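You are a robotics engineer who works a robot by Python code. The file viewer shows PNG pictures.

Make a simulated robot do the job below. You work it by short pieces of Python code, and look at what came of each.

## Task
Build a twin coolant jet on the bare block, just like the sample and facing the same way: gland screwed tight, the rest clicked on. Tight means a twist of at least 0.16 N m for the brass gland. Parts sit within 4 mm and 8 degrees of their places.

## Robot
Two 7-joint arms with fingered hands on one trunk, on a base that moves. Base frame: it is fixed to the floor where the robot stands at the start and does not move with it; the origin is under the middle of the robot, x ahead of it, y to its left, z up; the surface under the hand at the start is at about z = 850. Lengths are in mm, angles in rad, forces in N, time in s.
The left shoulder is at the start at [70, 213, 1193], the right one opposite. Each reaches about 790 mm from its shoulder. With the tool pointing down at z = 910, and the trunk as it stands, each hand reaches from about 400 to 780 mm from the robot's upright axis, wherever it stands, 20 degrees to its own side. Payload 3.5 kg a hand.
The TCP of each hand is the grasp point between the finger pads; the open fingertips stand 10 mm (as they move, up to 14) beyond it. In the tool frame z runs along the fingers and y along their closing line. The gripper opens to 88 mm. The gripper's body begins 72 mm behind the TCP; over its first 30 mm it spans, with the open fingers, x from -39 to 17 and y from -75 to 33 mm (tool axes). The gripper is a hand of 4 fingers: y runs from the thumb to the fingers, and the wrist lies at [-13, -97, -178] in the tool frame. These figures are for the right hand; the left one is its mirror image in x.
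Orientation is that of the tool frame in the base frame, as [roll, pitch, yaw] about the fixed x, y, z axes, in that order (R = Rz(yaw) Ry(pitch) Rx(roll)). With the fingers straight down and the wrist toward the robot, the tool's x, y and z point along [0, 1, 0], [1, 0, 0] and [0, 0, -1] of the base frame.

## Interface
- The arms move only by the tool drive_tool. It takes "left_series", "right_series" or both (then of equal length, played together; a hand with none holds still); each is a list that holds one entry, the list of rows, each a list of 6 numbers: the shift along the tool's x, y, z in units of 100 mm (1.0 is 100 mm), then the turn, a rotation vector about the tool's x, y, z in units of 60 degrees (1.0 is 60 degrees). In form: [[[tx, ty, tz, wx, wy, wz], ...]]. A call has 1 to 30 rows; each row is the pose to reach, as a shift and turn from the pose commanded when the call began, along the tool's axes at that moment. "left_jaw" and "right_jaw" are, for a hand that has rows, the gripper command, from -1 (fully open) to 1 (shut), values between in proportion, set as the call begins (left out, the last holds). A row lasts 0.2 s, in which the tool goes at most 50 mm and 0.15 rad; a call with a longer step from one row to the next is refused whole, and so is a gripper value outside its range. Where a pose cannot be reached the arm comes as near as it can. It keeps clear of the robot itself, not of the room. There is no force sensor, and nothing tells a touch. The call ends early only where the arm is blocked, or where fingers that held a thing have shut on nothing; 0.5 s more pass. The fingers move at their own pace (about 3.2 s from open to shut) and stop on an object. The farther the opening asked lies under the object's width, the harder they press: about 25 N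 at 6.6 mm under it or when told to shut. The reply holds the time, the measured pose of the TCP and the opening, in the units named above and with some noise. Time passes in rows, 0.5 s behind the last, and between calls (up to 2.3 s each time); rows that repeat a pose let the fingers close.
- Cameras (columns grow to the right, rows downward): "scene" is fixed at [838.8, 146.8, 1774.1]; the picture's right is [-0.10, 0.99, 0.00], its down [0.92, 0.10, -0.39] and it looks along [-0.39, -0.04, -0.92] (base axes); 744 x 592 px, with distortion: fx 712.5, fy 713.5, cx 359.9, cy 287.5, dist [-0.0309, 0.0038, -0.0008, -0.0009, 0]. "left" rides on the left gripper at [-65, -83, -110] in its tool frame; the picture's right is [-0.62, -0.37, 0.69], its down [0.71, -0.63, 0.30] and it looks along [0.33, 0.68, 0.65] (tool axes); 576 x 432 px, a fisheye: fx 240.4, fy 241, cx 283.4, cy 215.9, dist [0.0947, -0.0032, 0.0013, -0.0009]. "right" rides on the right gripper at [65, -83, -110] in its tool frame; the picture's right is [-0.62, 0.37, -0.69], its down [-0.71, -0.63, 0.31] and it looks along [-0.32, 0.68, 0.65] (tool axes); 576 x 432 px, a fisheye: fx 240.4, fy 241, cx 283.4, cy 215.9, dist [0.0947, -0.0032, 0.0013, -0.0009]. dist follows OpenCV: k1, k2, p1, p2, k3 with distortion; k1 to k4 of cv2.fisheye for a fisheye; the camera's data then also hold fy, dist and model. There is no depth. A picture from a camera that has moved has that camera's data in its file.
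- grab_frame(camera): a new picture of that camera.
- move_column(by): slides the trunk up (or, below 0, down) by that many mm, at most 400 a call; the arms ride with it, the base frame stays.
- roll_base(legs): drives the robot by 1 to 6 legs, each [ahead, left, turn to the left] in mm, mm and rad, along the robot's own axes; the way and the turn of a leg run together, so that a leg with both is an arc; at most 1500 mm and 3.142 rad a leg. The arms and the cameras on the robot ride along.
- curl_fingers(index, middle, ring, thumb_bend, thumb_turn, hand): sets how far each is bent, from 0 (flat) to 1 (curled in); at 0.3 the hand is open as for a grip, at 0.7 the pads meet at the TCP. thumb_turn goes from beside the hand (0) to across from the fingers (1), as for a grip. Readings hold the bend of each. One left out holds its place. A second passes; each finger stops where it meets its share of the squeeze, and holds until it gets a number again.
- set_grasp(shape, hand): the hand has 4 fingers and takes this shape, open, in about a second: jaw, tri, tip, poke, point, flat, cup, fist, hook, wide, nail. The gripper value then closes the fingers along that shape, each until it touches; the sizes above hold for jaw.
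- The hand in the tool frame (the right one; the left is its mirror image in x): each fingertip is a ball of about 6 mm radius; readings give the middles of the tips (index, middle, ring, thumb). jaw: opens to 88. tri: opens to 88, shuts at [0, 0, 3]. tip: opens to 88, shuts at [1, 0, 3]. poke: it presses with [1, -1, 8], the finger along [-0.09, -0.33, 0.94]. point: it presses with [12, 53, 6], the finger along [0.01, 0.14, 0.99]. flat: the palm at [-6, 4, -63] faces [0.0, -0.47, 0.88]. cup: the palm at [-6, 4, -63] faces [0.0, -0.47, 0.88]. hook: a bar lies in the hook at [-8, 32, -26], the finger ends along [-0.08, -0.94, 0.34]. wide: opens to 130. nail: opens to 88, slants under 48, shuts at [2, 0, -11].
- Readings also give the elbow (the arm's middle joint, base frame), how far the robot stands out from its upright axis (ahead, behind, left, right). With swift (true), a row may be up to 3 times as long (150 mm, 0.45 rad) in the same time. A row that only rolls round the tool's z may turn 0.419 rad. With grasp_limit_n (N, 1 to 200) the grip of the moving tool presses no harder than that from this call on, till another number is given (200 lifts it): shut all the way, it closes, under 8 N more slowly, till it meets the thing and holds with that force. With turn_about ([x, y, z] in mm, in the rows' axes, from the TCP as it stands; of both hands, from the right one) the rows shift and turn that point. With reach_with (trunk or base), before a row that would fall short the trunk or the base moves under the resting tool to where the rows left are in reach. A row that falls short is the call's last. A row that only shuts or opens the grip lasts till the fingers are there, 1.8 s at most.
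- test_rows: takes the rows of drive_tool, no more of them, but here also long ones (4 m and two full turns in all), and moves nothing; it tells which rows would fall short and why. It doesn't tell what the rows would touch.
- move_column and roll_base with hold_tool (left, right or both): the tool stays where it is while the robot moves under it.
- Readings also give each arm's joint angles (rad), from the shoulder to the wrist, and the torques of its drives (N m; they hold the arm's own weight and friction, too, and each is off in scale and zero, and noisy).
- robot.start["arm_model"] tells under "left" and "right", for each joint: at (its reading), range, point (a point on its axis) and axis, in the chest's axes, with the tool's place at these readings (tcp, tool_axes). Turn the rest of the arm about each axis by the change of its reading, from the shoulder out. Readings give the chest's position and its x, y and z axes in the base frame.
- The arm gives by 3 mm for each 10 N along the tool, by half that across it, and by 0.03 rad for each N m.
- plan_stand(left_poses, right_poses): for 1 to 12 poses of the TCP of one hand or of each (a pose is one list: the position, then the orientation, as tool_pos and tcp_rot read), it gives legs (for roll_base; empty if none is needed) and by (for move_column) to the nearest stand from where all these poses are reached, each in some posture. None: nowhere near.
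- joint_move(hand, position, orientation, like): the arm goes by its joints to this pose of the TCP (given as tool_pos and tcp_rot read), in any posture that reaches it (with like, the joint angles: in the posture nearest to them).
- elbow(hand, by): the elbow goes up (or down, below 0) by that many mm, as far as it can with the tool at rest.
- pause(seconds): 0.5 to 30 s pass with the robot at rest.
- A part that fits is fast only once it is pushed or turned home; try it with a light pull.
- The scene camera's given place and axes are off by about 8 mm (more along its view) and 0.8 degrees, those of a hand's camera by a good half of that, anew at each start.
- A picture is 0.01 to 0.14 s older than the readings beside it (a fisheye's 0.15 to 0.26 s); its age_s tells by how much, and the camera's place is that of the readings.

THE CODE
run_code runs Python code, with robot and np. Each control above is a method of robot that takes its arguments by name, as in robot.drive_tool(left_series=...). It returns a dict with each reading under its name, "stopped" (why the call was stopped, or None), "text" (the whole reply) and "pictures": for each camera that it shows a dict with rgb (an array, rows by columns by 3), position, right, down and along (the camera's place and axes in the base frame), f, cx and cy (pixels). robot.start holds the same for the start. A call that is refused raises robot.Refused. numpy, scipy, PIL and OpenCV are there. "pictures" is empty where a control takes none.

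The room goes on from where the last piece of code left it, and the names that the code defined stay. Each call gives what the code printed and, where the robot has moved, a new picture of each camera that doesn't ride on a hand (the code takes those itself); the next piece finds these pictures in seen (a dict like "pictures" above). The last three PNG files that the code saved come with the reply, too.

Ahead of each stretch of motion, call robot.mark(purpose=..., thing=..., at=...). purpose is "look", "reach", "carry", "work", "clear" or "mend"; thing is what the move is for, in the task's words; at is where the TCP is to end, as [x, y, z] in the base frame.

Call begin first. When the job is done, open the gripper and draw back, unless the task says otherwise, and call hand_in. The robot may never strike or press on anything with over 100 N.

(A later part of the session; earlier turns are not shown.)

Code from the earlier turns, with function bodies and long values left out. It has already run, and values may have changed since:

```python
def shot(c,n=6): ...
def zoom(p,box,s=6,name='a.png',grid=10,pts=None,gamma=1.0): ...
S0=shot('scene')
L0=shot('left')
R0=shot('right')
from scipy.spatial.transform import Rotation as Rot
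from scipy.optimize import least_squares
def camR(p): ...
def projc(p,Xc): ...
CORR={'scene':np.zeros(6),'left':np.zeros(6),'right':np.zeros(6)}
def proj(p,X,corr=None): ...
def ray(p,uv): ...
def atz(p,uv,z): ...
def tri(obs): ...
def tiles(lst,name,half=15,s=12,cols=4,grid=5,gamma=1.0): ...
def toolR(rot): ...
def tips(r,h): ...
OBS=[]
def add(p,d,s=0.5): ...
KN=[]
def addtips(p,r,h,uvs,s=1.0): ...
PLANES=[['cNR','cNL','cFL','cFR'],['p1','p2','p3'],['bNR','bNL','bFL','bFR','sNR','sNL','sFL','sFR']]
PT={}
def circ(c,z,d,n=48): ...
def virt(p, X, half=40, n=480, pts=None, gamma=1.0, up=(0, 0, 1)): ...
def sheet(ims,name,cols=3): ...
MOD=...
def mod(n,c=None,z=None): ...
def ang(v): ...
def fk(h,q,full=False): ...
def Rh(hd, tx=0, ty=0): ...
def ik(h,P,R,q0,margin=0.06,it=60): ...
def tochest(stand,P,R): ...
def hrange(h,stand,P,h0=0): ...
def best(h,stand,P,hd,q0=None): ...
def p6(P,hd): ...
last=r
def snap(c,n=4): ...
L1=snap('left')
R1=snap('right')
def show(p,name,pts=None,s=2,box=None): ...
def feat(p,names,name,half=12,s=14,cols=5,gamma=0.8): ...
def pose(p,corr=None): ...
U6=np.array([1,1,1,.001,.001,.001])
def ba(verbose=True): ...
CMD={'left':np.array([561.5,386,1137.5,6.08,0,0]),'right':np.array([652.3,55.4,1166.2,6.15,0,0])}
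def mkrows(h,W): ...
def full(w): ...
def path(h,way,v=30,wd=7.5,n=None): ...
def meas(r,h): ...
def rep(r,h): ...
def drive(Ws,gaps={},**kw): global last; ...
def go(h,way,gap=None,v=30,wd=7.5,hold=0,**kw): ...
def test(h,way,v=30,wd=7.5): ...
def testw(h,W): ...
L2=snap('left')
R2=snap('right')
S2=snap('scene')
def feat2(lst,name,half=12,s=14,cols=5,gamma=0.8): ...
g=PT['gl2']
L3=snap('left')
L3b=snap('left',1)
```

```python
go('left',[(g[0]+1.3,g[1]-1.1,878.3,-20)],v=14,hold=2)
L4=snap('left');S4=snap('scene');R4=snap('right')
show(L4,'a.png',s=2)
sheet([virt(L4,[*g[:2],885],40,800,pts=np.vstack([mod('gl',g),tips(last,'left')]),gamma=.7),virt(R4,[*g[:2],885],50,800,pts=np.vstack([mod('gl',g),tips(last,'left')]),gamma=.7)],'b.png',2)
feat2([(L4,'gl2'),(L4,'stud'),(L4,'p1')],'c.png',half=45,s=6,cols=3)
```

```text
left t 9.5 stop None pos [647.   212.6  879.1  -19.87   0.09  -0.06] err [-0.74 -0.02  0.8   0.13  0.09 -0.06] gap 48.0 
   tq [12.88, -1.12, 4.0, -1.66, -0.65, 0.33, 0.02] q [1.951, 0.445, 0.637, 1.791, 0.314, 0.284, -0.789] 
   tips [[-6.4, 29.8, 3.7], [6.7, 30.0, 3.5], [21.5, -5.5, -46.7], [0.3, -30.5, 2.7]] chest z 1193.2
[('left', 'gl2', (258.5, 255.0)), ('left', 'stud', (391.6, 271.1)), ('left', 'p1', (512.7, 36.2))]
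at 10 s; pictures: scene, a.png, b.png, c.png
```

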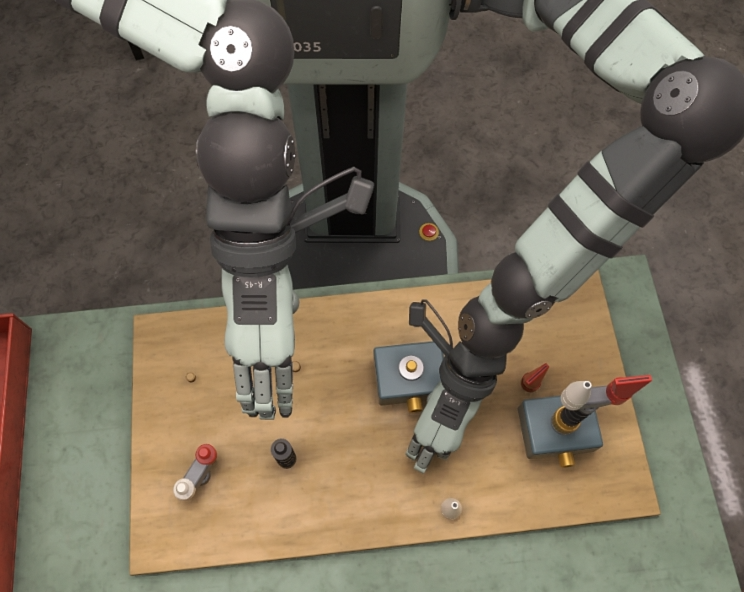

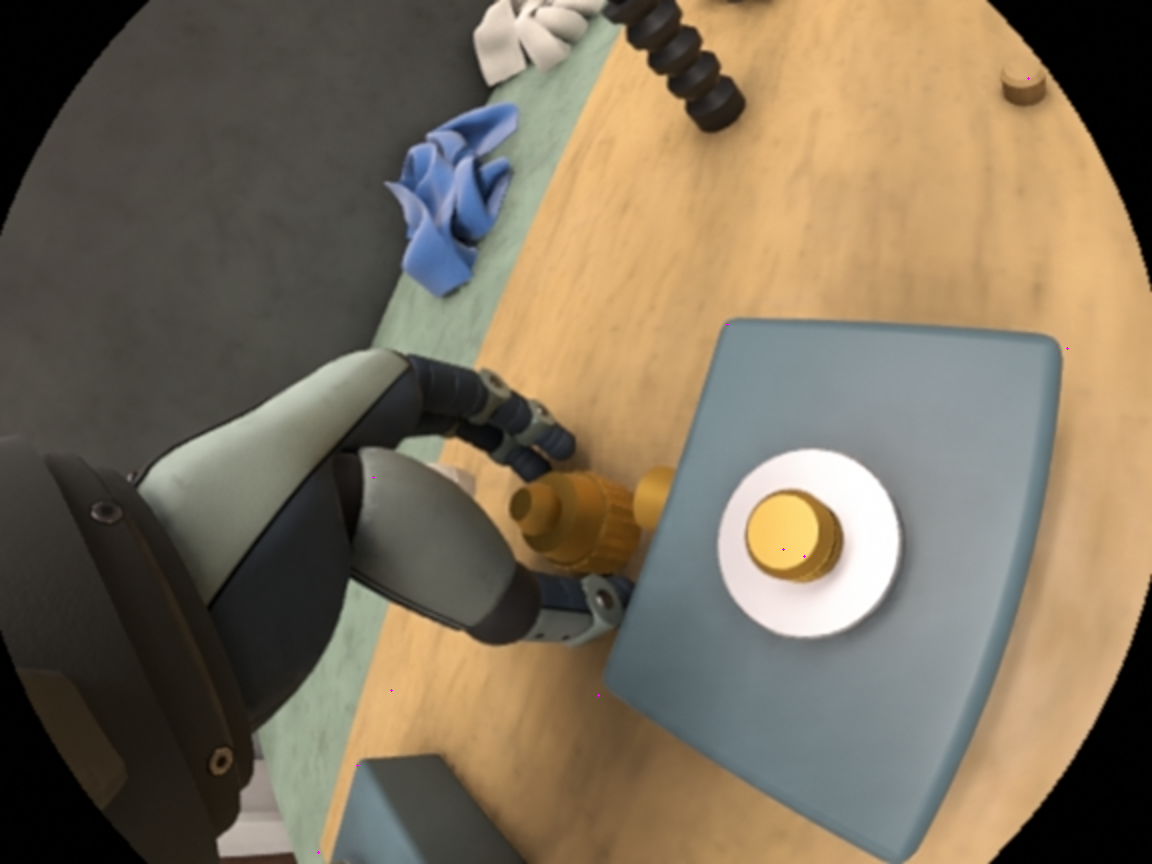

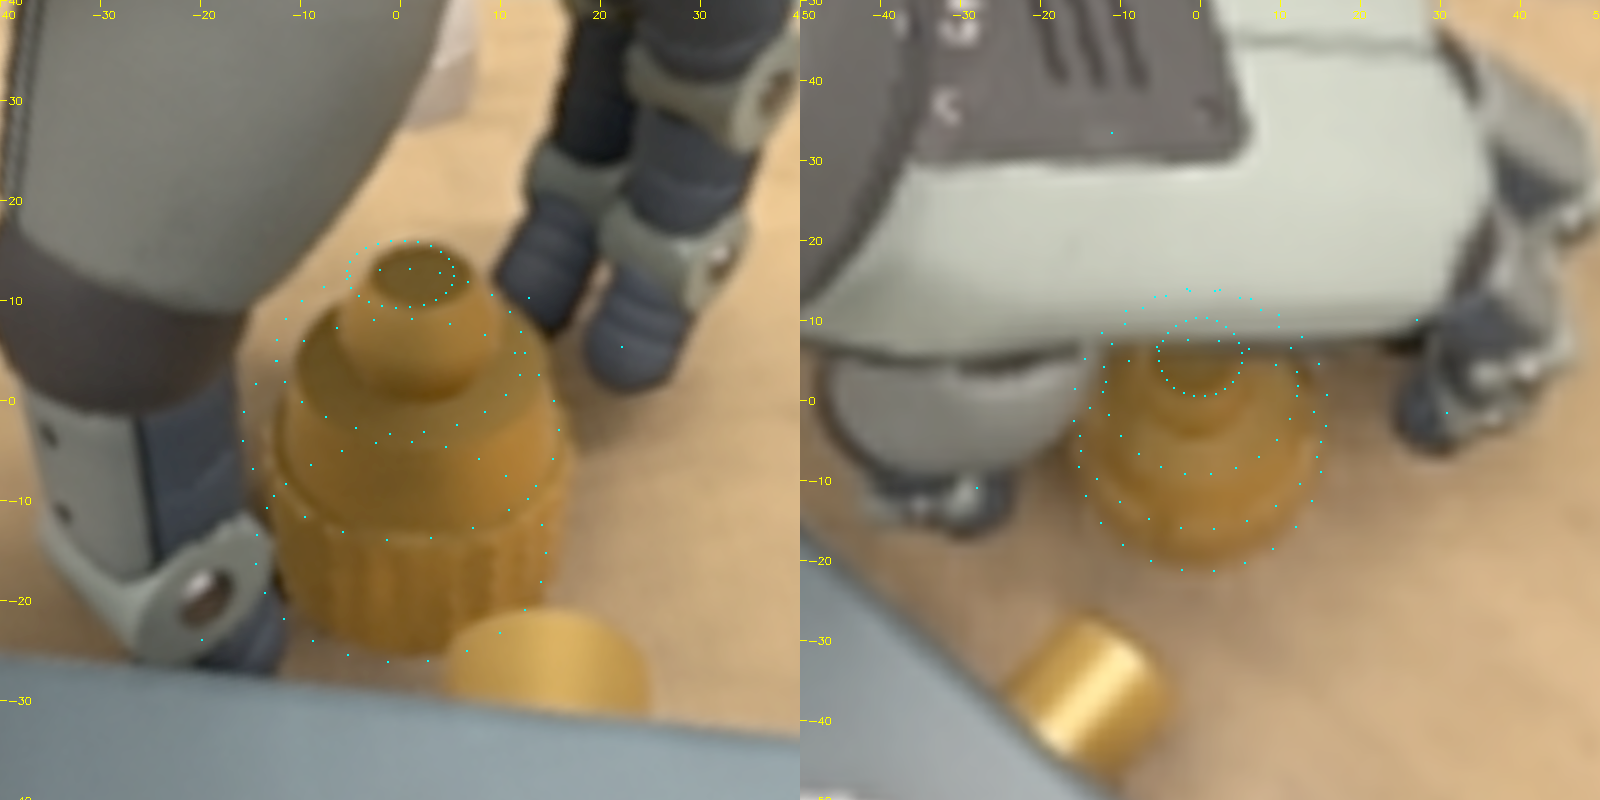

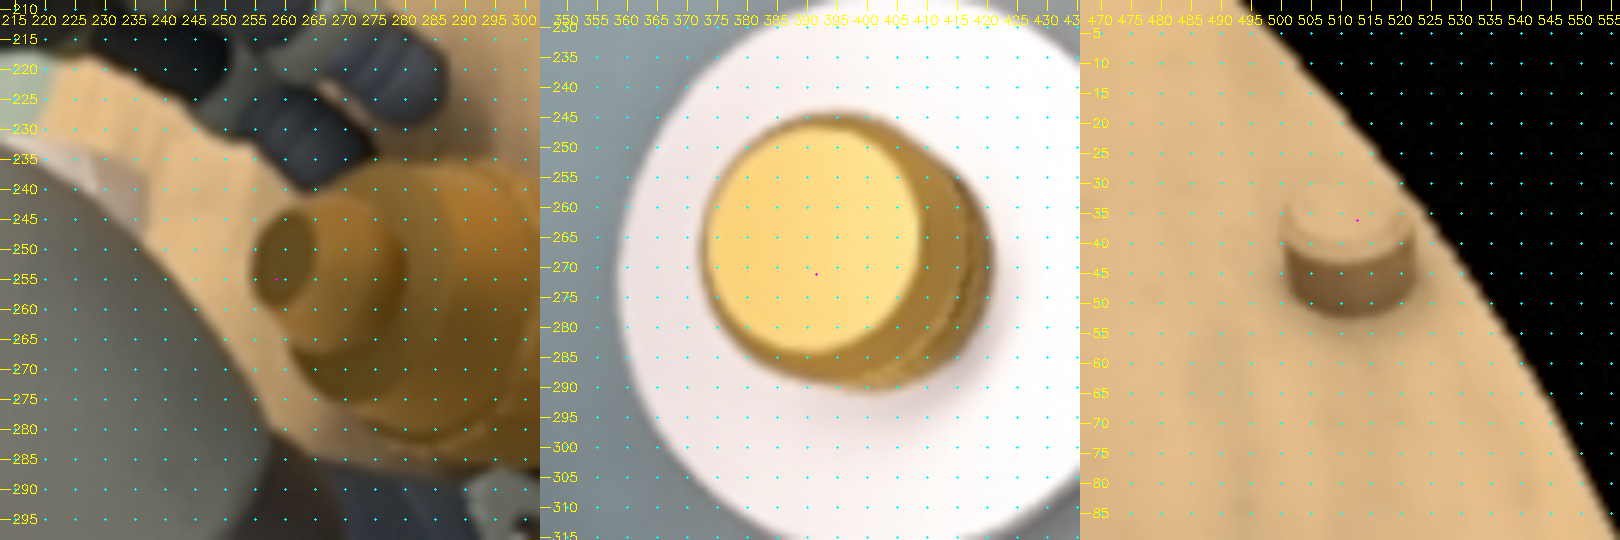

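```python
from scipy.ndimage import map_coordinates, gaussian_filter1d
def edges(p,uv,nrm,rng=4):
    t=np.arange(-rng-2,rng+2.01,0.25); Q=uv[:,None,:]+t[None,:,None]*nrm[:,None,:]
    im=p['rgb'].astype(float)
    v=np.stack([map_coordinates(im[...,c],[Q[...,1],Q[...,0]],order=1,mode='nearest') for c in range(3)],-1)
    gm=np.linalg.norm(gaussian_filter1d(v,2,axis=1,order=1),axis=2)*4; gm[:,:8]=0;gm[:,-8:]=0
    k=gm.argmax(1); return uv+t[k][:,None]*nrm,gm.max(1)
def fitcirc(p,c,z,d,rngs=(8,3,2),mask=None,fixd=False,quiet=False):
    x=np.array([c[0],c[1],d],float)
    for rng in rngs:
        uv=proj(p,circ(x,z,x[2],72)); tg=np.roll(uv,-1,0)-np.roll(uv,1,0); n=np.c_[tg[:,1],-tg[:,0]]; n/=np.linalg.norm(n,axis=1)[:,None]
        e,gm=edges(p,uv,n,rng); ok=gm>max(3,0.3*np.median(gm))
        if mask is not None: ok&=mask(uv)
        s=least_squares(lambda x:np.r_[((proj(p,circ(x,z,x[2],72))-e)*n).sum(1)[ok],(x[2]-d)*(100 if fixd else 0.01)],x,loss='cauchy',f_scale=0.15*rng+0.1); x=s.x
    uv=proj(p,[x[0],x[1],z])[0]
    if not quiet: print('circle',x.round(2),'uv',uv.round(2),'n',ok.sum(),'mad',np.median(np.abs(s.fun)).round(2))
    return x,uv
for p,s0,w0 in[(L3,(420.4,271.7),(426.6,275)),(L4,(391,265.5),(404.5,271))]:
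    x,uv=fitcirc(p,atz(p,s0,917.6),917.6,12.2,(2,1.5)); x2,uv2=fitcirc(p,atz(p,w0,908),908,32,(6,3,2))
    add(p,dict(stud=uv,wash=uv2),0.3)
add(L3,dict(p1=(513,78),gl2=(305,259.3)),0.7); add(L4,dict(p1=(511,34.8),gl2=(259.8,251.7)),0.5)
addtips(L4,last,'left',[(279,221),(266.8,234),None,(309.3,298.3)],1.2)
PLANES.append(['stud']); 
src=None
def ba(verbose=True):
    names=sorted({o[1] for o in OBS}); ix={n:i for i,n in enumerate(names)}
    for n in names:
        if n not in PT:
            ob=[(o[0],o[2]) for o in OBS if o[1]==n]; PT[n]=tri(ob)[0]
    cams=['scene','left','right']
    pics=list({id(o[0]):o[0] for o in OBS}.values()); hp=[p for p in pics if p['cam']!='scene']; k=18+6*len(hp)
    G=[(p,[ix[o[1]] for o in OBS if o[0] is p],np.array([o[2] for o in OBS if o[0] is p]),np.array([[o[3]] for o in OBS if o[0] is p])) for p in pics]
    sg=np.array([np.array([.5,.5,.5,1,1,1])*p.get('loose',1) for p in hp])
    def f(x):
        C={c:x[6*i:6*i+6]*U6 for i,c in enumerate(cams)}; X=x[k:].reshape(-1,3)
        r=[(proj(p,Y,{**C,id(p):0})[0]-uv)/s for p,Y,uv,s in KN]
        for i,p in enumerate(hp): C[id(p)]=x[18+6*i:24+6*i]*U6
        r+=[((proj(p,X[ii],C)-uv)/s).ravel() for p,ii,uv,s in G]
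        r+=[x[0:6]/[6,6,10,10,10,10],x[6:12]/[3,3,5,6,6,6],x[12:18]/[3,3,5,6,6,6],(x[18:k].reshape(-1,6)/sg).ravel()]
        r.append((X[ix['stud']]-X[ix['wash']])[:2]/0.1)
        for pl in PLANES:
            z=np.array([X[ix[n]][2] for n in pl]); r.append((z-z.mean())/0.3)
        return np.concatenate(r)
    x0=np.r_[np.concatenate([CORR[c]/U6 for c in cams]+[p.get('d',np.zeros(6))/U6 for p in hp]),np.ravel([PT[n] for n in names])]
    s=least_squares(f,x0,loss='soft_l1',f_scale=1.5,max_nfev=25)
    cov=np.sqrt(np.diag(np.linalg.pinv(s.jac.T@s.jac)))
    for i,c in enumerate(cams): CORR[c]=s.x[6*i:6*i+6]*U6; print(c,s.x[6*i:6*i+6],cov[6*i:6*i+6].round(1))
    for i,p in enumerate(hp): p['d']=s.x[18+6*i:24+6*i]*U6
    for p in hp[-4:]: print('  picture shift (base)',p['cam'],(p['R']@p['d'][:3]).round(2),(p['R']@p['d'][3:]*1000).round(1))
    for i,n in enumerate(names):
        PT[n]=s.x[k+3*i:k+3+3*i]
        if verbose is True or n in verbose: print(n,PT[n].round(1),cov[k+3*i:k+3+3*i].round(1),[tuple((proj(o[0],PT[n])[0]-o[2]).round(1).tolist()) for o in OBS if o[1]==n])
    print('tips',[(p['cam'][0],*(proj(p,Y,{**CORR,id(p):0})[0]-uv).round(1).tolist()) for p,Y,uv,_ in KN])
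L2['loose']=2;L3['loose']=4
ba(['stud','wash','gl2','wh','hose','yr','yw','redtip','sw','cFL','p1'])
```

```text
circle [574.61 181.5   12.09] uv [419.38 271.11] n 72 mad 0.34
circle [574.02 181.51  31.51] uv [425.08 274.25] n 72 mad 0.02
circle [572.49 180.47  11.47] uv [389.55 264.86] n 72 mad 0.32
circle [572.14 180.42  30.64] uv [400.5  269.65] n 72 mad 0.02
scene [ 4.432 -2.157 -9.145  5.21  -8.385 -6.705] [2.3 2.6 1.3 3.4 2.9 1.7]
left [  2.854   1.099  -1.262  -2.81    2.094 -10.981] [0.4 0.5 0.8 2.3 1.9 2. ]
right [ 0.773  0.596 10.159 -0.144  1.568  5.663] [0.7 0.7 0.9 2.7 2.7 1.9]
  picture shift (base) left [ 0.34 -0.25 -0.34] [-0.1  0.2 -0.4]
  picture shift (base) right [ 0.12  0.06 -0.06] [ 0.1 -0.2 -0.2]
  picture shift (base) left [-2.32 -0.66 -1.75] [ 2.4 -1.8  3.2]
  picture shift (base) left [-0.5   0.67 -0.02] [0.1 0.2 0.1]
cFL [712.6 508.6 863.3] [1.1 1.2 1.4] [(-0.0, 0.2), (0.1, 0.2), (0.1, -0.0), (-0.1, 0.1)]
gl2 [646.5 213.2 900.4] [0.7 0.5 0.9] [(-0.1, -0.0), (0.1, -0.1), (0.1, 0.5), (-0.6, 0.2), (-0.0, 0.2)]
hose [695.5  35.3 939.4] [0.9 0.6 1.2] [(-0.0, 0.0), (-0.2, 0.2), (1.1, 0.1), (-0.3, -0.3), (-0.4, 0.2), (-0.4, 0.1)]
p1 [574.6  29.  869.7] [0.8 0.7 1.1] [(-0.1, -0.0), (-0.0, -0.1), (-0.2, 0.2), (0.1, -0.1), (-0.3, 0.3), (0.1, -0.1)]
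redtip [561.9 342.  908.5] [0.8 0.8 1.2] [(-0.2, -0.1), (0.1, 0.2), (-0.1, -0.1)]
stud [571.2 181.5 917.9] [0.7 0.5 1. ] [(-0.0, -0.1), (0.1, -0.3), (-0.3, -0.1), (-0.1, -0.2), (0.2, -0.5), (0.1, -0.4), (0.3, 0.1), (-0.0, -0.0)]
sw [ 624.7  353.3 1087.5] [0.7 0.6 1. ] [(0.1, 0.0), (0.1, -0.0)]
wash [571.2 181.5 907.3] [0.7 0.5 1.1] [(-0.0, 0.3), (0.3, 0.1), (-0.2, -0.1), (-0.1, -0.2), (0.0, 0.1)]
wh [734.5 247.5 909.5] [0.9 0.6 1.1] [(0.1, -0.1), (0.2, -0.1), (-0.2, -0.0), (0.1, -0.1), (0.2, -0.2), (0.1, 0.2), (0.2, -0.3)]
yr [707.1 -60.4 909.3] [1.  0.9 1.4] [(0.3, 0.1), (-0.1, -0.1), (0.7, 0.4), (-0.3, -0.0)]
yw [751.5 -78.8 910.1] [1.1 0.9 1.4] [(0.2, 0.0), (0.1, 0.2), (0.4, -0.1), (0.0, 0.2)]
tips [('r', -1.2, 0.7), ('r', -1.3, -0.1), ('r', -0.6, 1.5), ('r', 2.1, -1.5), ('l', -0.4, -1.0), ('l', -0.6, -1.6), ('l', -0.8, 0.0), ('l', -2.6, -2.3), ('s', -0.1, 1.2), ('s', 0.5, -0.5), ('s', -0.7, -0.5), ('s', 0.9, -0.8), ('s', 0.0, -0.5), ('s', 0.7, -0.2), ('s', 0.5, -0.8), ('l', 2.4, 0.3), ('l', 2.1, -0.7), ('l', 0.5, -0.6), ('l', 0.2, 1.9), ('l', 1.0, 1.1), ('l', -1.5, 2.2)]
at 10 s; pictures: none, as the robot has not moved
```

```python
def grip(h,gap,n=1,**kw): return drive({h:[CMD[h]]*n},{h:gap},**kw)
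grip('left',0,2,grasp_limit_n=15)
L5=snap('left');R5=snap('right')
g=PT['gl2'];ZB=863.3
MOD['gl']=[(0,30),(18,30.5),(28,24),(37,9.5)]
sheet([virt(L5,[*g[:2],885],40,800,pts=np.vstack([mod('gl',g),tips(last,'left')]),gamma=.7),virt(R5,[*g[:2],885],50,800,pts=np.vstack([mod('gl',g),tips(last,'left')]),gamma=.7)],'b.png',2)
fitcirc(L5,PT['wash'],907.3,31)
```

```text
left t 11.4 stop None pos [647.   213.   879.   -19.87   0.09  -0.06] err [-0.74  0.38  0.7   0.13  0.09 -0.06] gap 22.9 
   tq [13.76, -0.73, 4.43, -1.65, -0.73, 0.33, 0.01] q [1.951, 0.447, 0.635, 1.791, 0.314, 0.284, -0.791] 
   tips [[-6.8, 16.5, 2.8], [7.9, 16.7, 3.4], [20.9, -4.4, -51.0], [0.9, -20.2, 2.0]] chest z 1193.2
circle [572.2  181.39  31.38] uv [398.95 269.37] n 72 mad 0.04
at 11 s; pictures: scene, b.png
```

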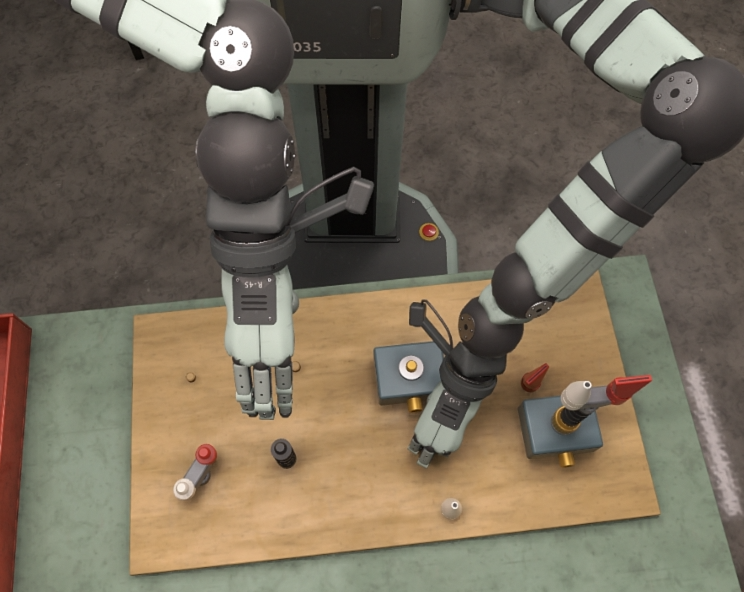

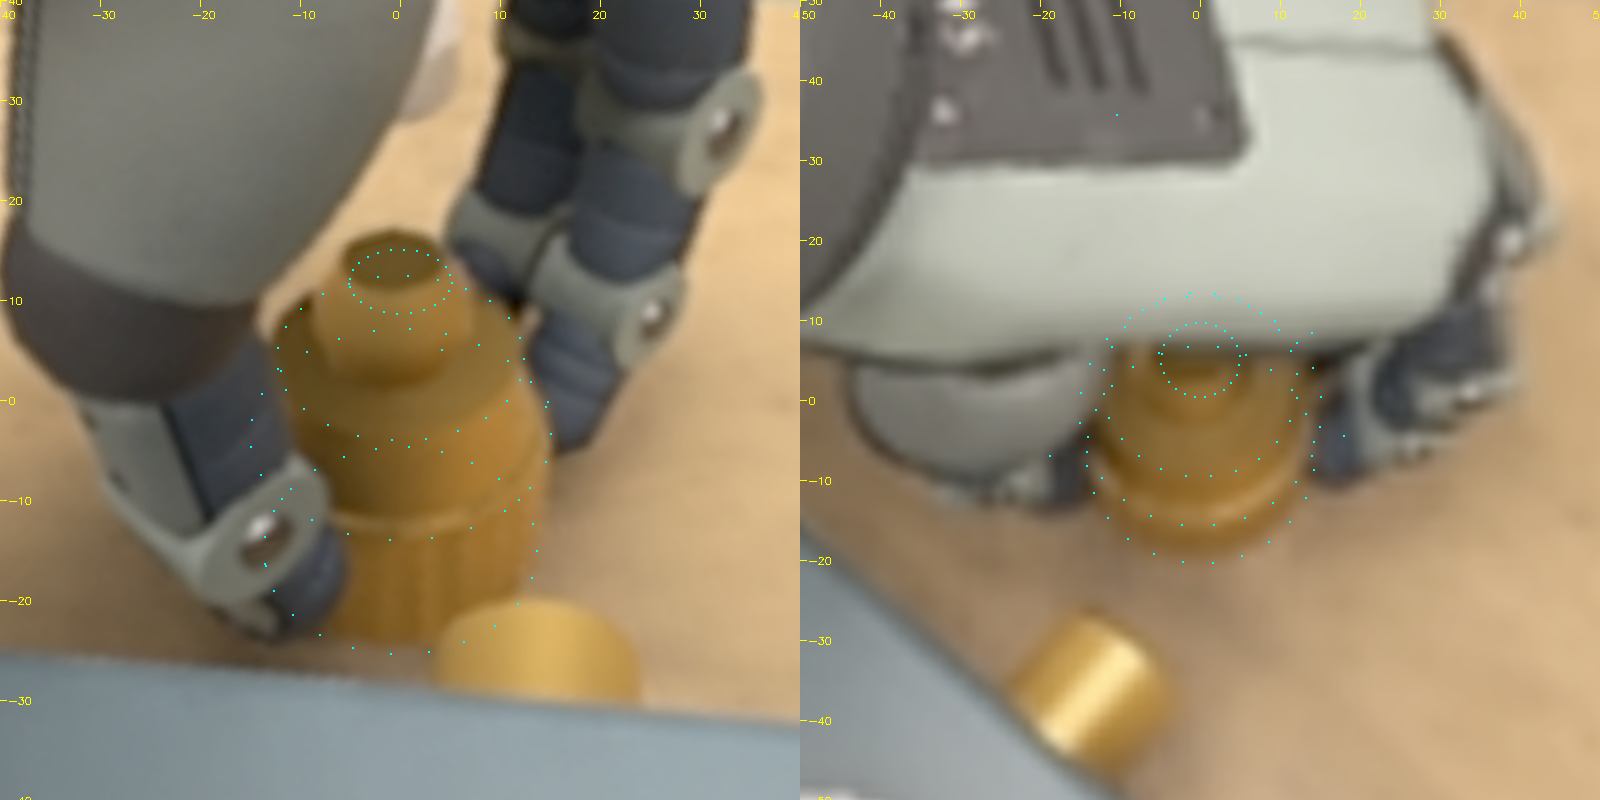

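```python
B=PT['stud'].copy()
robot.mark(purpose='carry',thing='brass gland',at=[float(B[0]),float(B[1]),926])
go('left',[(646,212,912,-12),(612,198,940,15),(B[0]+0.8,B[1]-0.5,939,40)],v=22,hold=2)
L6=snap('left');R6=snap('right');S6=snap('scene')
def tool(p,h=None):
    h=h or p['cam']; r=p['r']; return np.array(r[h+'_tool_pos']),toolR(r[h+'_tcp_rot'])
def inhand(p,prof,c,tilt=(0,0),h=None,n=24):
    # c: centre of the part's bottom in the tool frame
    T,R=tool(p,h); Rt=Rot.from_rotvec(np.radians([tilt[0],tilt[1],0])).as_matrix()
    Q=np.vstack([circ((0,0),-z,d,n) for z,d in prof])@Rt.T+c
    return T+Q@R.T
show(L6,'a.png',s=2)
sheet([virt(L6,[*B[:2],930],40,800,pts=np.vstack([inhand(L6,MOD['gl'],(0.8,-1,14.5)),circ(B,907.3,31)]),gamma=.7),virt(S6,[*B[:2],930],50,800,pts=inhand(L6,MOD['gl'],(0.8,-1,14.5)),gamma=.7)],'b.png',2)
```

```text
left t 14.0 stop None pos [570.4  179.8  940.    39.95   0.15   0.06] err [-1.58 -1.2   1.   -0.05  0.15  0.06] gap 21.9 
   tq [11.57, 2.76, 2.55, -2.16, 0.7, 0.35, -0.02] q [2.145, -0.038, 0.848, 1.998, 1.211, 0.131, 0.922] 
   tips [[-6.7, 16.0, 4.6], [7.9, 16.7, 3.4], [21.1, -4.5, -55.1], [0.9, -20.2, 2.0]] chest z 1193.0
at 14 s; pictures: scene, a.png, b.png
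```

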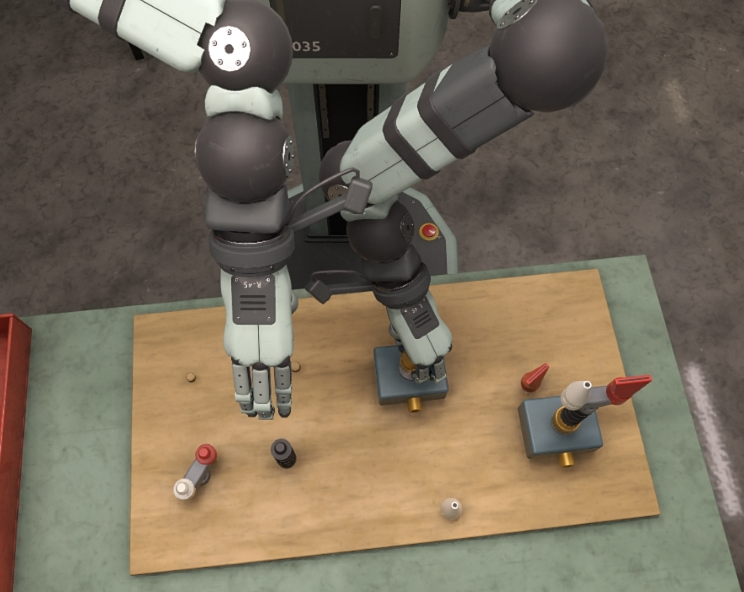

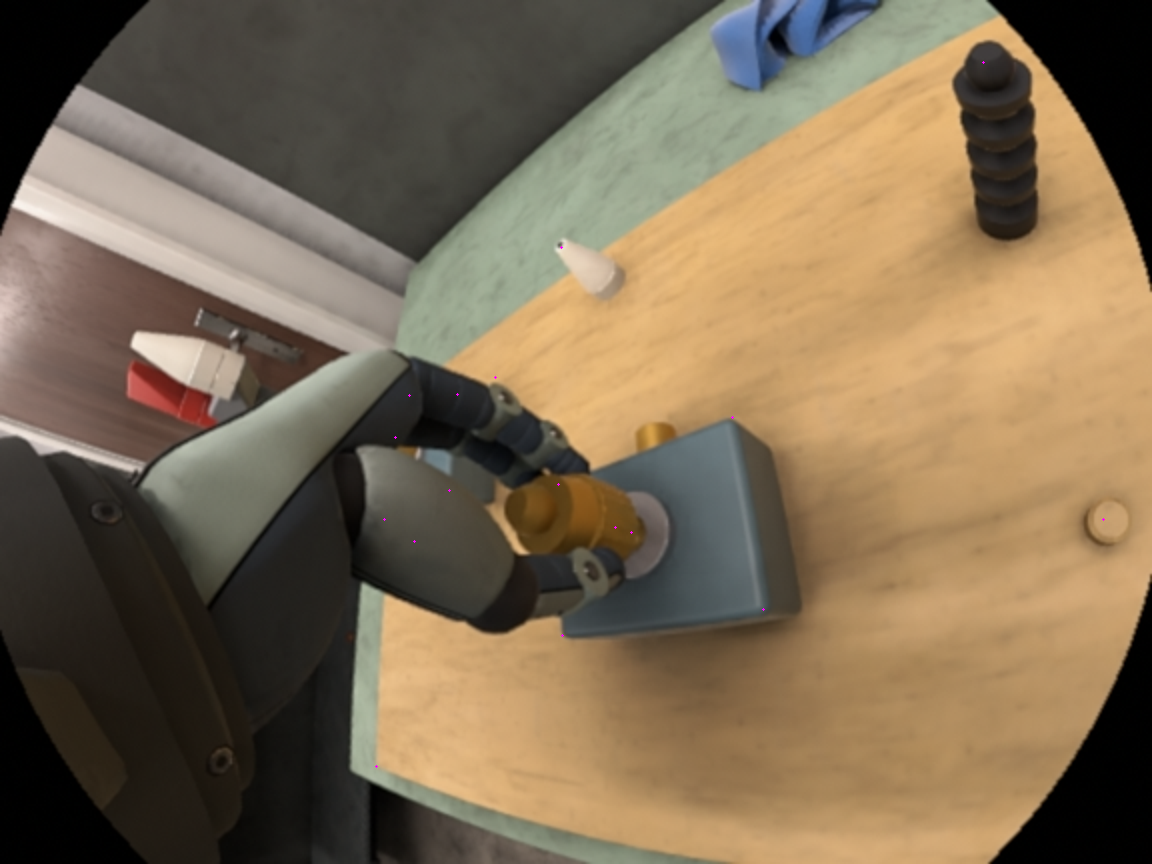

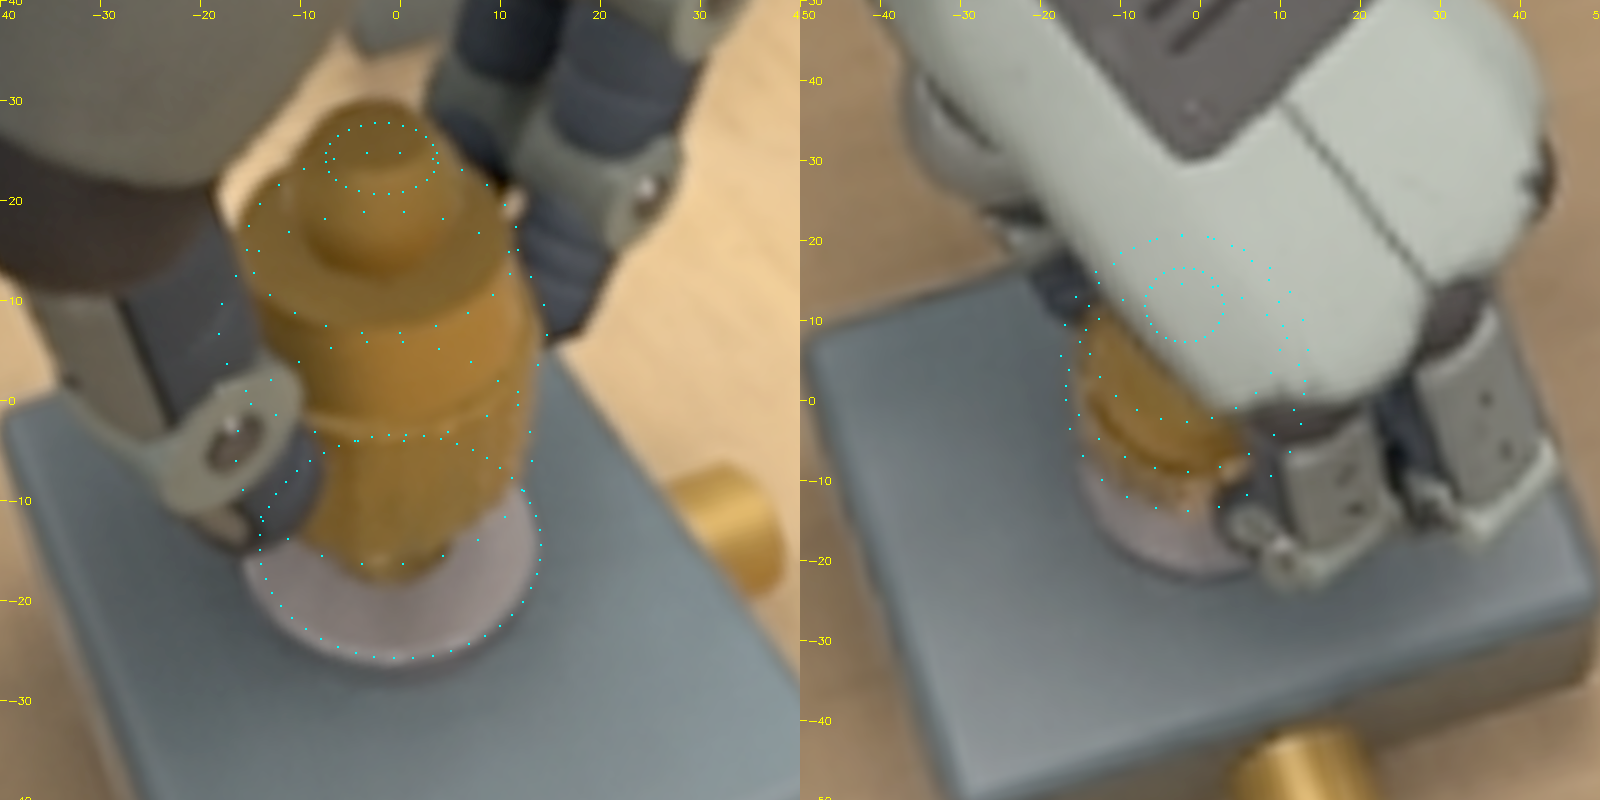

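```python
def tview(p,c=(0,0,0),half=28,n=560,pts=None,gamma=.7):
    T,R=tool(p); q=dict(p); q.pop('d',None); return virt(q,T+R@np.array(c,float),half,n,pts=pts,gamma=gamma,up=-R[:,2])
sheet([tview(p,(0,0,-3)) for p in(L4,L5,L6)]+[tview(p,(0,0,-3),pts=inhand(p,MOD['gl'],(0,0,15.8))) for p in(L4,L5,L6)],'a.png')
feat2([(L6,'wh'),(L6,'p1'),(L6,'hose'),(L6,'sw')],'c.png',half=20,s=9,cols=4)
fitcirc(L6,PT['wash'],907.3,31.2,(3,2),mask=lambda uv:(uv[:,0]>322)|((uv[:,0]>316)&(np.abs(uv[:,1]-266)>16)),fixd=True)
fitcirc(L6,PT['wash'],907.3,31.2,(3,2),mask=lambda uv:(uv[:,0]>322)|((uv[:,0]>316)&(np.abs(uv[:,1]-266)>16)))
sheet([virt(R6,[*B[:2],930],40,700,pts=np.vstack([inhand(L6,MOD['gl'],(0.8,-1,14.5)),circ(B,907.3,31)]),gamma=.7),virt(R6,[*B[:2],930],40,700,gamma=.7)],'b.png',2)
```

```text
[('left', 'wh', (280.0, 121.8)), ('left', 'p1', (553.3, 257.4)), ('left', 'hose', (491.8, 27.4)), ('left', 'sw', (68.4, 168.6))]
circle [569.98 181.21  31.2 ] uv [316.05 266.74] n 36 mad 0.18
circle [569.99 181.72  32.1 ] uv [315.5  266.72] n 35 mad 0.03
at 14 s; pictures: a.png, c.png, b.png
```

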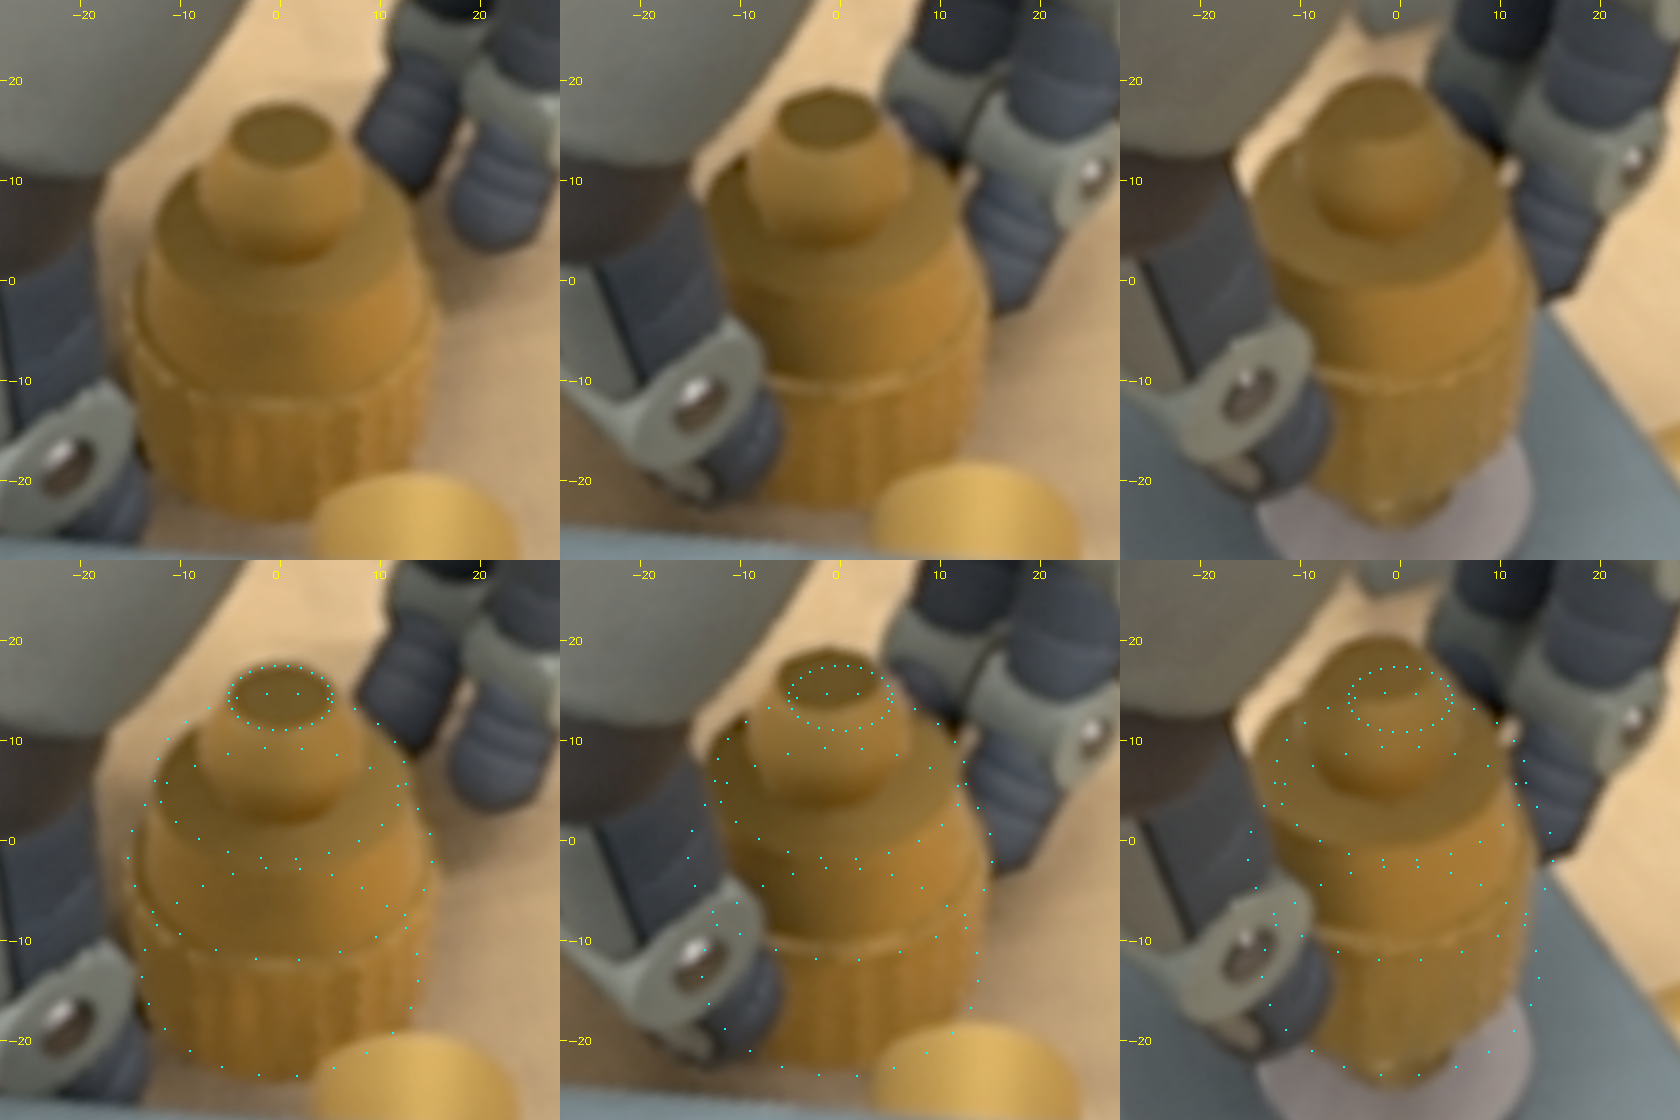

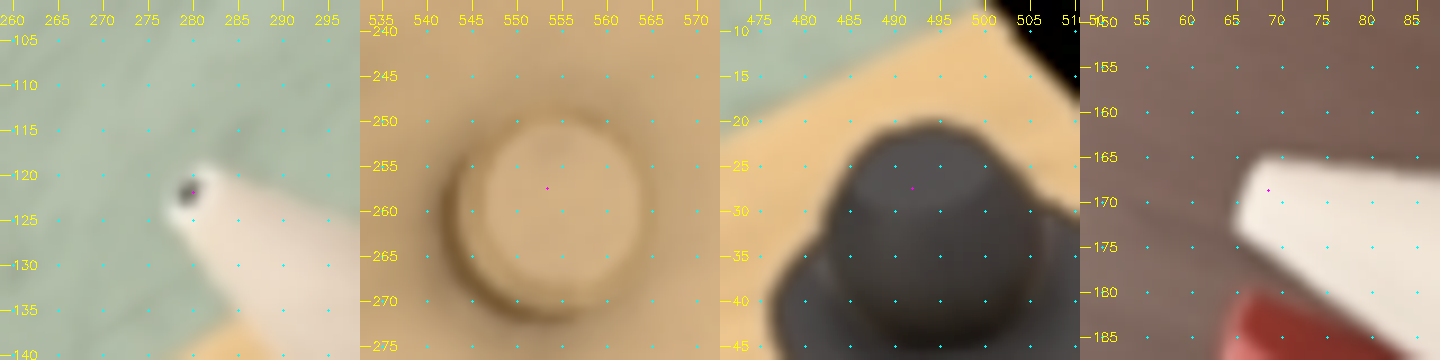

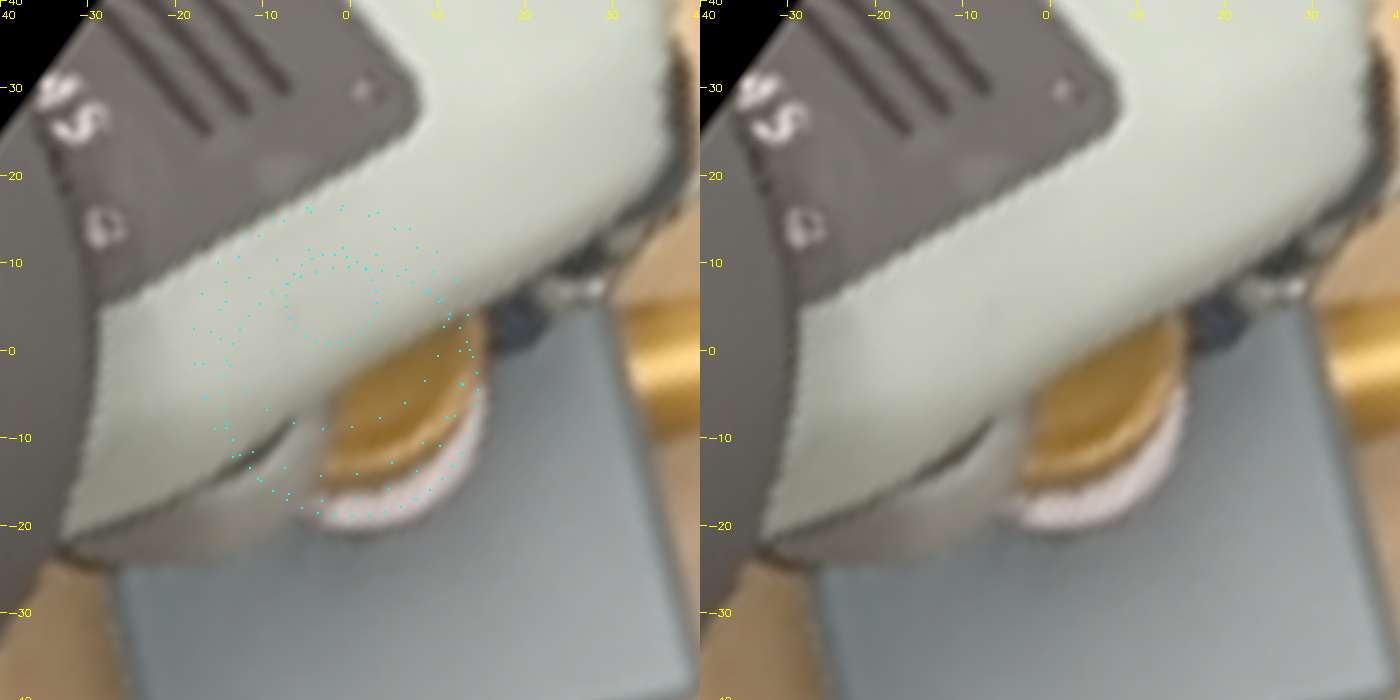

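```python
RING=[]
def addring(p,name,z,d,rngs=(3,2),mask=None,c=None):
    x,uv0=fitcirc(p,PT[name] if c is None else c,z,d,rngs,mask=mask)
    uv=proj(p,circ(x,z,x[2],12)); tg=np.roll(uv,-1,0)-np.roll(uv,1,0); n=np.c_[tg[:,1],-tg[:,0]]; n/=np.linalg.norm(n,axis=1)[:,None]
    n*=np.sign(((uv-uv0)*n).sum(1))[:,None]
    RING.append((p,name,uv,n,np.ones(12,bool) if mask is None else mask(uv)))
OBS[:]=[o for o in OBS if o[1]!='wash' or o[0] is S0]
for p in(S0,L0,R0,L1,R1,L3,L4): addring(p,'wash',907.3,31.8,(2,1.5))
addring(L6,'wash',907.3,32,mask=lambda uv:(uv[:,0]>322)|((uv[:,0]>316)&(np.abs(uv[:,1]-266)>16)))
add(L6,dict(wh=(279.5,121.9),p1=(555,258.8),hose=(492.9,25.2)))
def ba(verbose=True):
    names=sorted({o[1] for o in OBS}); ix={n:i for i,n in enumerate(names)}
    for n in names:
        if n not in PT:
            ob=[(o[0],o[2]) for o in OBS if o[1]==n]; PT[n]=tri(ob)[0]
    cams=['scene','left','right']
    pics=list({id(o[0]):o[0] for o in OBS}.values()); hp=[p for p in pics if p['cam']!='scene']; k=20+6*len(hp)
    G=[(p,[ix[o[1]] for o in OBS if o[0] is p],np.array([o[2] for o in OBS if o[0] is p]),np.array([[o[3]] for o in OBS if o[0] is p])) for p in pics]
    sg=np.array([np.array([.5,.5,.5,1.5,1.5,1.5])*p.get('loose',1) for p in hp])
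    def f(x):
        C={c:x[6*i:6*i+6]*U6 for i,c in enumerate(cams)}; X=x[k:].reshape(-1,3)
        r=[(proj(p,Y,{**C,id(p):0})[0]-uv)/s/1.4 for p,Y,uv,s in KN]
        for i,p in enumerate(hp): C[id(p)]=x[18+6*i:24+6*i]*U6
        r+=[((proj(p,X[ii],C)-uv)/s).ravel() for p,ii,uv,s in G]
        r+=[x[0:6]/[6,6,10,10,10,10],x[6:12]/[3,3,5,6,6,6],x[12:18]/[3,3,5,6,6,6],(x[18:k-2].reshape(-1,6)/sg).ravel()]
        r.append((X[ix['stud']]-X[ix['wash']])[:2]/0.1)
        for p,n,uv,nr,ok in RING: r.append((((proj(p,circ(X[ix[n]],X[ix[n]][2],x[k-2],12),C)-uv)*nr).sum(1)[ok]+x[k-1])/0.25)
        r.append([(x[k-1]-.15)/.2])
        for pl in PLANES:
            z=np.array([X[ix[n]][2] for n in pl]); r.append((z-z.mean())/0.3)
        return np.concatenate(r)
    x0=np.r_[np.concatenate([CORR[c]/U6 for c in cams]+[p.get('d',np.zeros(6))/U6 for p in hp]),32,.15,np.ravel([PT[n] for n in names])]
    s=least_squares(f,x0,loss='soft_l1',f_scale=1.5,max_nfev=25)
    cov=np.sqrt(np.diag(np.linalg.pinv(s.jac.T@s.jac)))
    for i,c in enumerate(cams): CORR[c]=s.x[6*i:6*i+6]*U6; print(c,s.x[6*i:6*i+6],cov[6*i:6*i+6].round(1))
    for i,p in enumerate(hp): p['d']=s.x[18+6*i:24+6*i]*U6
    for p in hp[-4:]: print('  picture shift (base)',p['cam'],(p['R']@p['d'][:3]).round(2),(p['R']@p['d'][3:]*1000).round(1))
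    print('washer d, bias',s.x[k-2:k])
    for i,n in enumerate(names):
        PT[n]=s.x[k+3*i:k+3+3*i]
        if verbose is True or n in verbose: print(n,PT[n].round(1),cov[k+3*i:k+3+3*i].round(1),[tuple((proj(o[0],PT[n])[0]-o[2]).round(1).tolist()) for o in OBS if o[1]==n])
ba(['stud','wash','gl2','wh','hose','yr','yw','redtip','sw','cFL','p1'])
def tool_c(p):
    # tool pose corrected by the picture's own shift
    T,R=tool(p); q=dict(p); q.pop('d',None); o0,R0_=pose(q); o1,R1_=pose(p); M=R1_@R0_.T
    return o1+M@(T-o0),M@R
T,R=tool_c(L6); print(T,'stud in tool',R.T@(PT['stud']-T)); T,R=tool_c(L4); print('gland top in tool L4',R.T@(PT['gl2']-T))
```

```text
circle [570.79 181.57  31.16] uv [410.76 366.91] n 72 mad 0.0
circle [571.75 181.79  31.65] uv [416.76 183.65] n 72 mad 0.01
circle [571.76 181.41  31.48] uv [ 64.79 161.43] n 72 mad 0.02
circle [570.96 181.37  31.67] uv [517.85 183.84] n 72 mad 0.02
circle [570.98 181.35  31.26] uv [ 44.48 259.42] n 72 mad 0.01
circle [571.07 181.54  31.27] uv [425.06 274.24] n 72 mad 0.02
circle [571.2  181.49  30.94] uv [400.48 269.64] n 72 mad 0.05
circle [569.98 181.74  32.13] uv [315.48 266.74] n 35 mad 0.04
scene [ 4.671 -1.347 -9.142  6.442 -9.001 -5.712] [2.4 2.6 1.4 3.2 2.9 1.9]
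left [ 2.937  0.809 -1.386 -2.91   2.544 -9.812] [0.5 0.5 0.7 2.2 2.  2.1]
right [ 0.672  0.345  9.275 -1.52   3.075  4.887] [0.8 0.7 0.9 2.6 2.7 2.1]
  picture shift (base) right [ 0.15 -0.   -0.06] [ 0.  -0.5 -0.3]
  picture shift (base) left [-2.51 -0.66 -2.38] [ 0.8 -4.2  2.6]
  picture shift (base) left [-0.74  0.49  0.41] [0.6 0.5 0.1]
  picture shift (base) left [ 0.56  0.66 -0.51] [ 0.6  0.4 -0.8]
washer d, bias [30.762  0.234]
cFL [712.6 507.8 863.3] [1.1 1.2 1.3] [(0.0, 0.2), (-0.0, 0.1), (0.2, -0.0), (-0.2, 0.1)]
gl2 [646.3 212.8 900.7] [0.6 0.5 0.9] [(-0.0, -0.0), (0.1, -0.1), (0.2, 0.5), (-1.0, 0.3), (0.1, 0.2)]
hose [695.2  34.9 940.5] [0.8 0.6 1. ] [(-0.0, -0.2), (-0.6, -0.1), (1.5, -0.2), (-0.3, -0.6), (-0.3, 0.1), (-0.3, 0.0), (0.1, 0.4)]
p1 [574.2  28.6 869.8] [0.7 0.6 1.1] [(0.0, -0.1), (-0.2, -0.0), (-0.1, 0.0), (0.0, -0.0), (0.1, -0.0), (0.1, 0.1), (0.1, -0.1)]
redtip [561.8 341.5 908.5] [0.7 0.8 1.2] [(-0.1, -0.1), (-0.1, 0.1), (-0.0, -0.1)]
stud [570.8 181.1 918.4] [0.5 0.5 0.9] [(0.0, -0.3), (-0.2, -0.3), (0.1, -0.2), (0.0, -0.2), (0.2, -0.3), (0.1, -0.3), (0.3, 0.2), (-0.0, -0.1)]
sw [ 624.8  352.8 1087.5] [0.7 0.6 1. ] [(0.0, 0.0), (0.0, -0.0)]
wash [570.8 181.1 907.9] [0.5 0.5 0.8] [(0.0, 0.1)]
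wh [734.2 247.  909.8] [0.8 0.6 1. ] [(0.2, -0.2), (-0.0, -0.1), (0.1, -0.1), (0.2, -0.1), (0.2, -0.1), (-0.0, 0.1), (0.1, -0.3), (0.3, 0.1)]
yr [706.7 -61.  909.3] [0.9 0.9 1.4] [(0.2, 0.1), (-0.2, -0.1), (0.7, 0.4), (-0.4, 0.0)]
yw [751.1 -79.4 910.2] [1.  0.9 1.4] [(0.1, 0.0), (-0.1, 0.2), (0.4, -0.0), (-0.1, 0.2)]
[570.999 180.512 939.55 ] stud in tool [ 0.5    0.302 21.131]
gland top in tool L4 [ -0.353   0.202 -21.224]
at 14 s; pictures: none, as the robot has not moved
```

```python
c=CMD['left'].copy(); c[:2]+=[1.6,-0.3]
drive({'left':[np.r_[c[:2],z,40] for z in (937,934,931,928.5,926.5,926.5)]})
L7=snap('left');R7=snap('right');S7=snap('scene')
B=PT['stud'].copy()
wm=lambda uv:(uv[:,0]>318)
sheet([tview(p,(0,0,5),35) for p in(L6,L7)]+[tview(L7,(0,0,5),35,pts=np.vstack([inhand(L7,MOD['gl'],(2.1,-0.2,13.5)),circ(B,907.9,31)]))]+[virt(R7,[*B[:2],920],35,560,gamma=.7),virt(S6,[*B[:2],920],35,560,gamma=.7),virt(S7,[*B[:2],920],35,560,gamma=.7)],'a.png')
```

```text
left t 15.9 stop None pos [573.6  180.   928.1   39.89   0.09   0.  ] err [ 0.02 -0.7   1.6  -0.11  0.09  0.  ] gap 21.9 
   tq [10.92, 2.97, 1.79, -1.54, 0.75, 0.27, -0.04] q [2.114, -0.051, 0.827, 1.979, 1.199, 0.157, 0.925] 
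   tips [[-6.7, 16.0, 4.6], [7.9, 16.7, 3.4], [21.1, -4.5, -55.1], [0.9, -20.2, 2.0]] chest z 1193.0
at 16 s; pictures: scene, a.png
```

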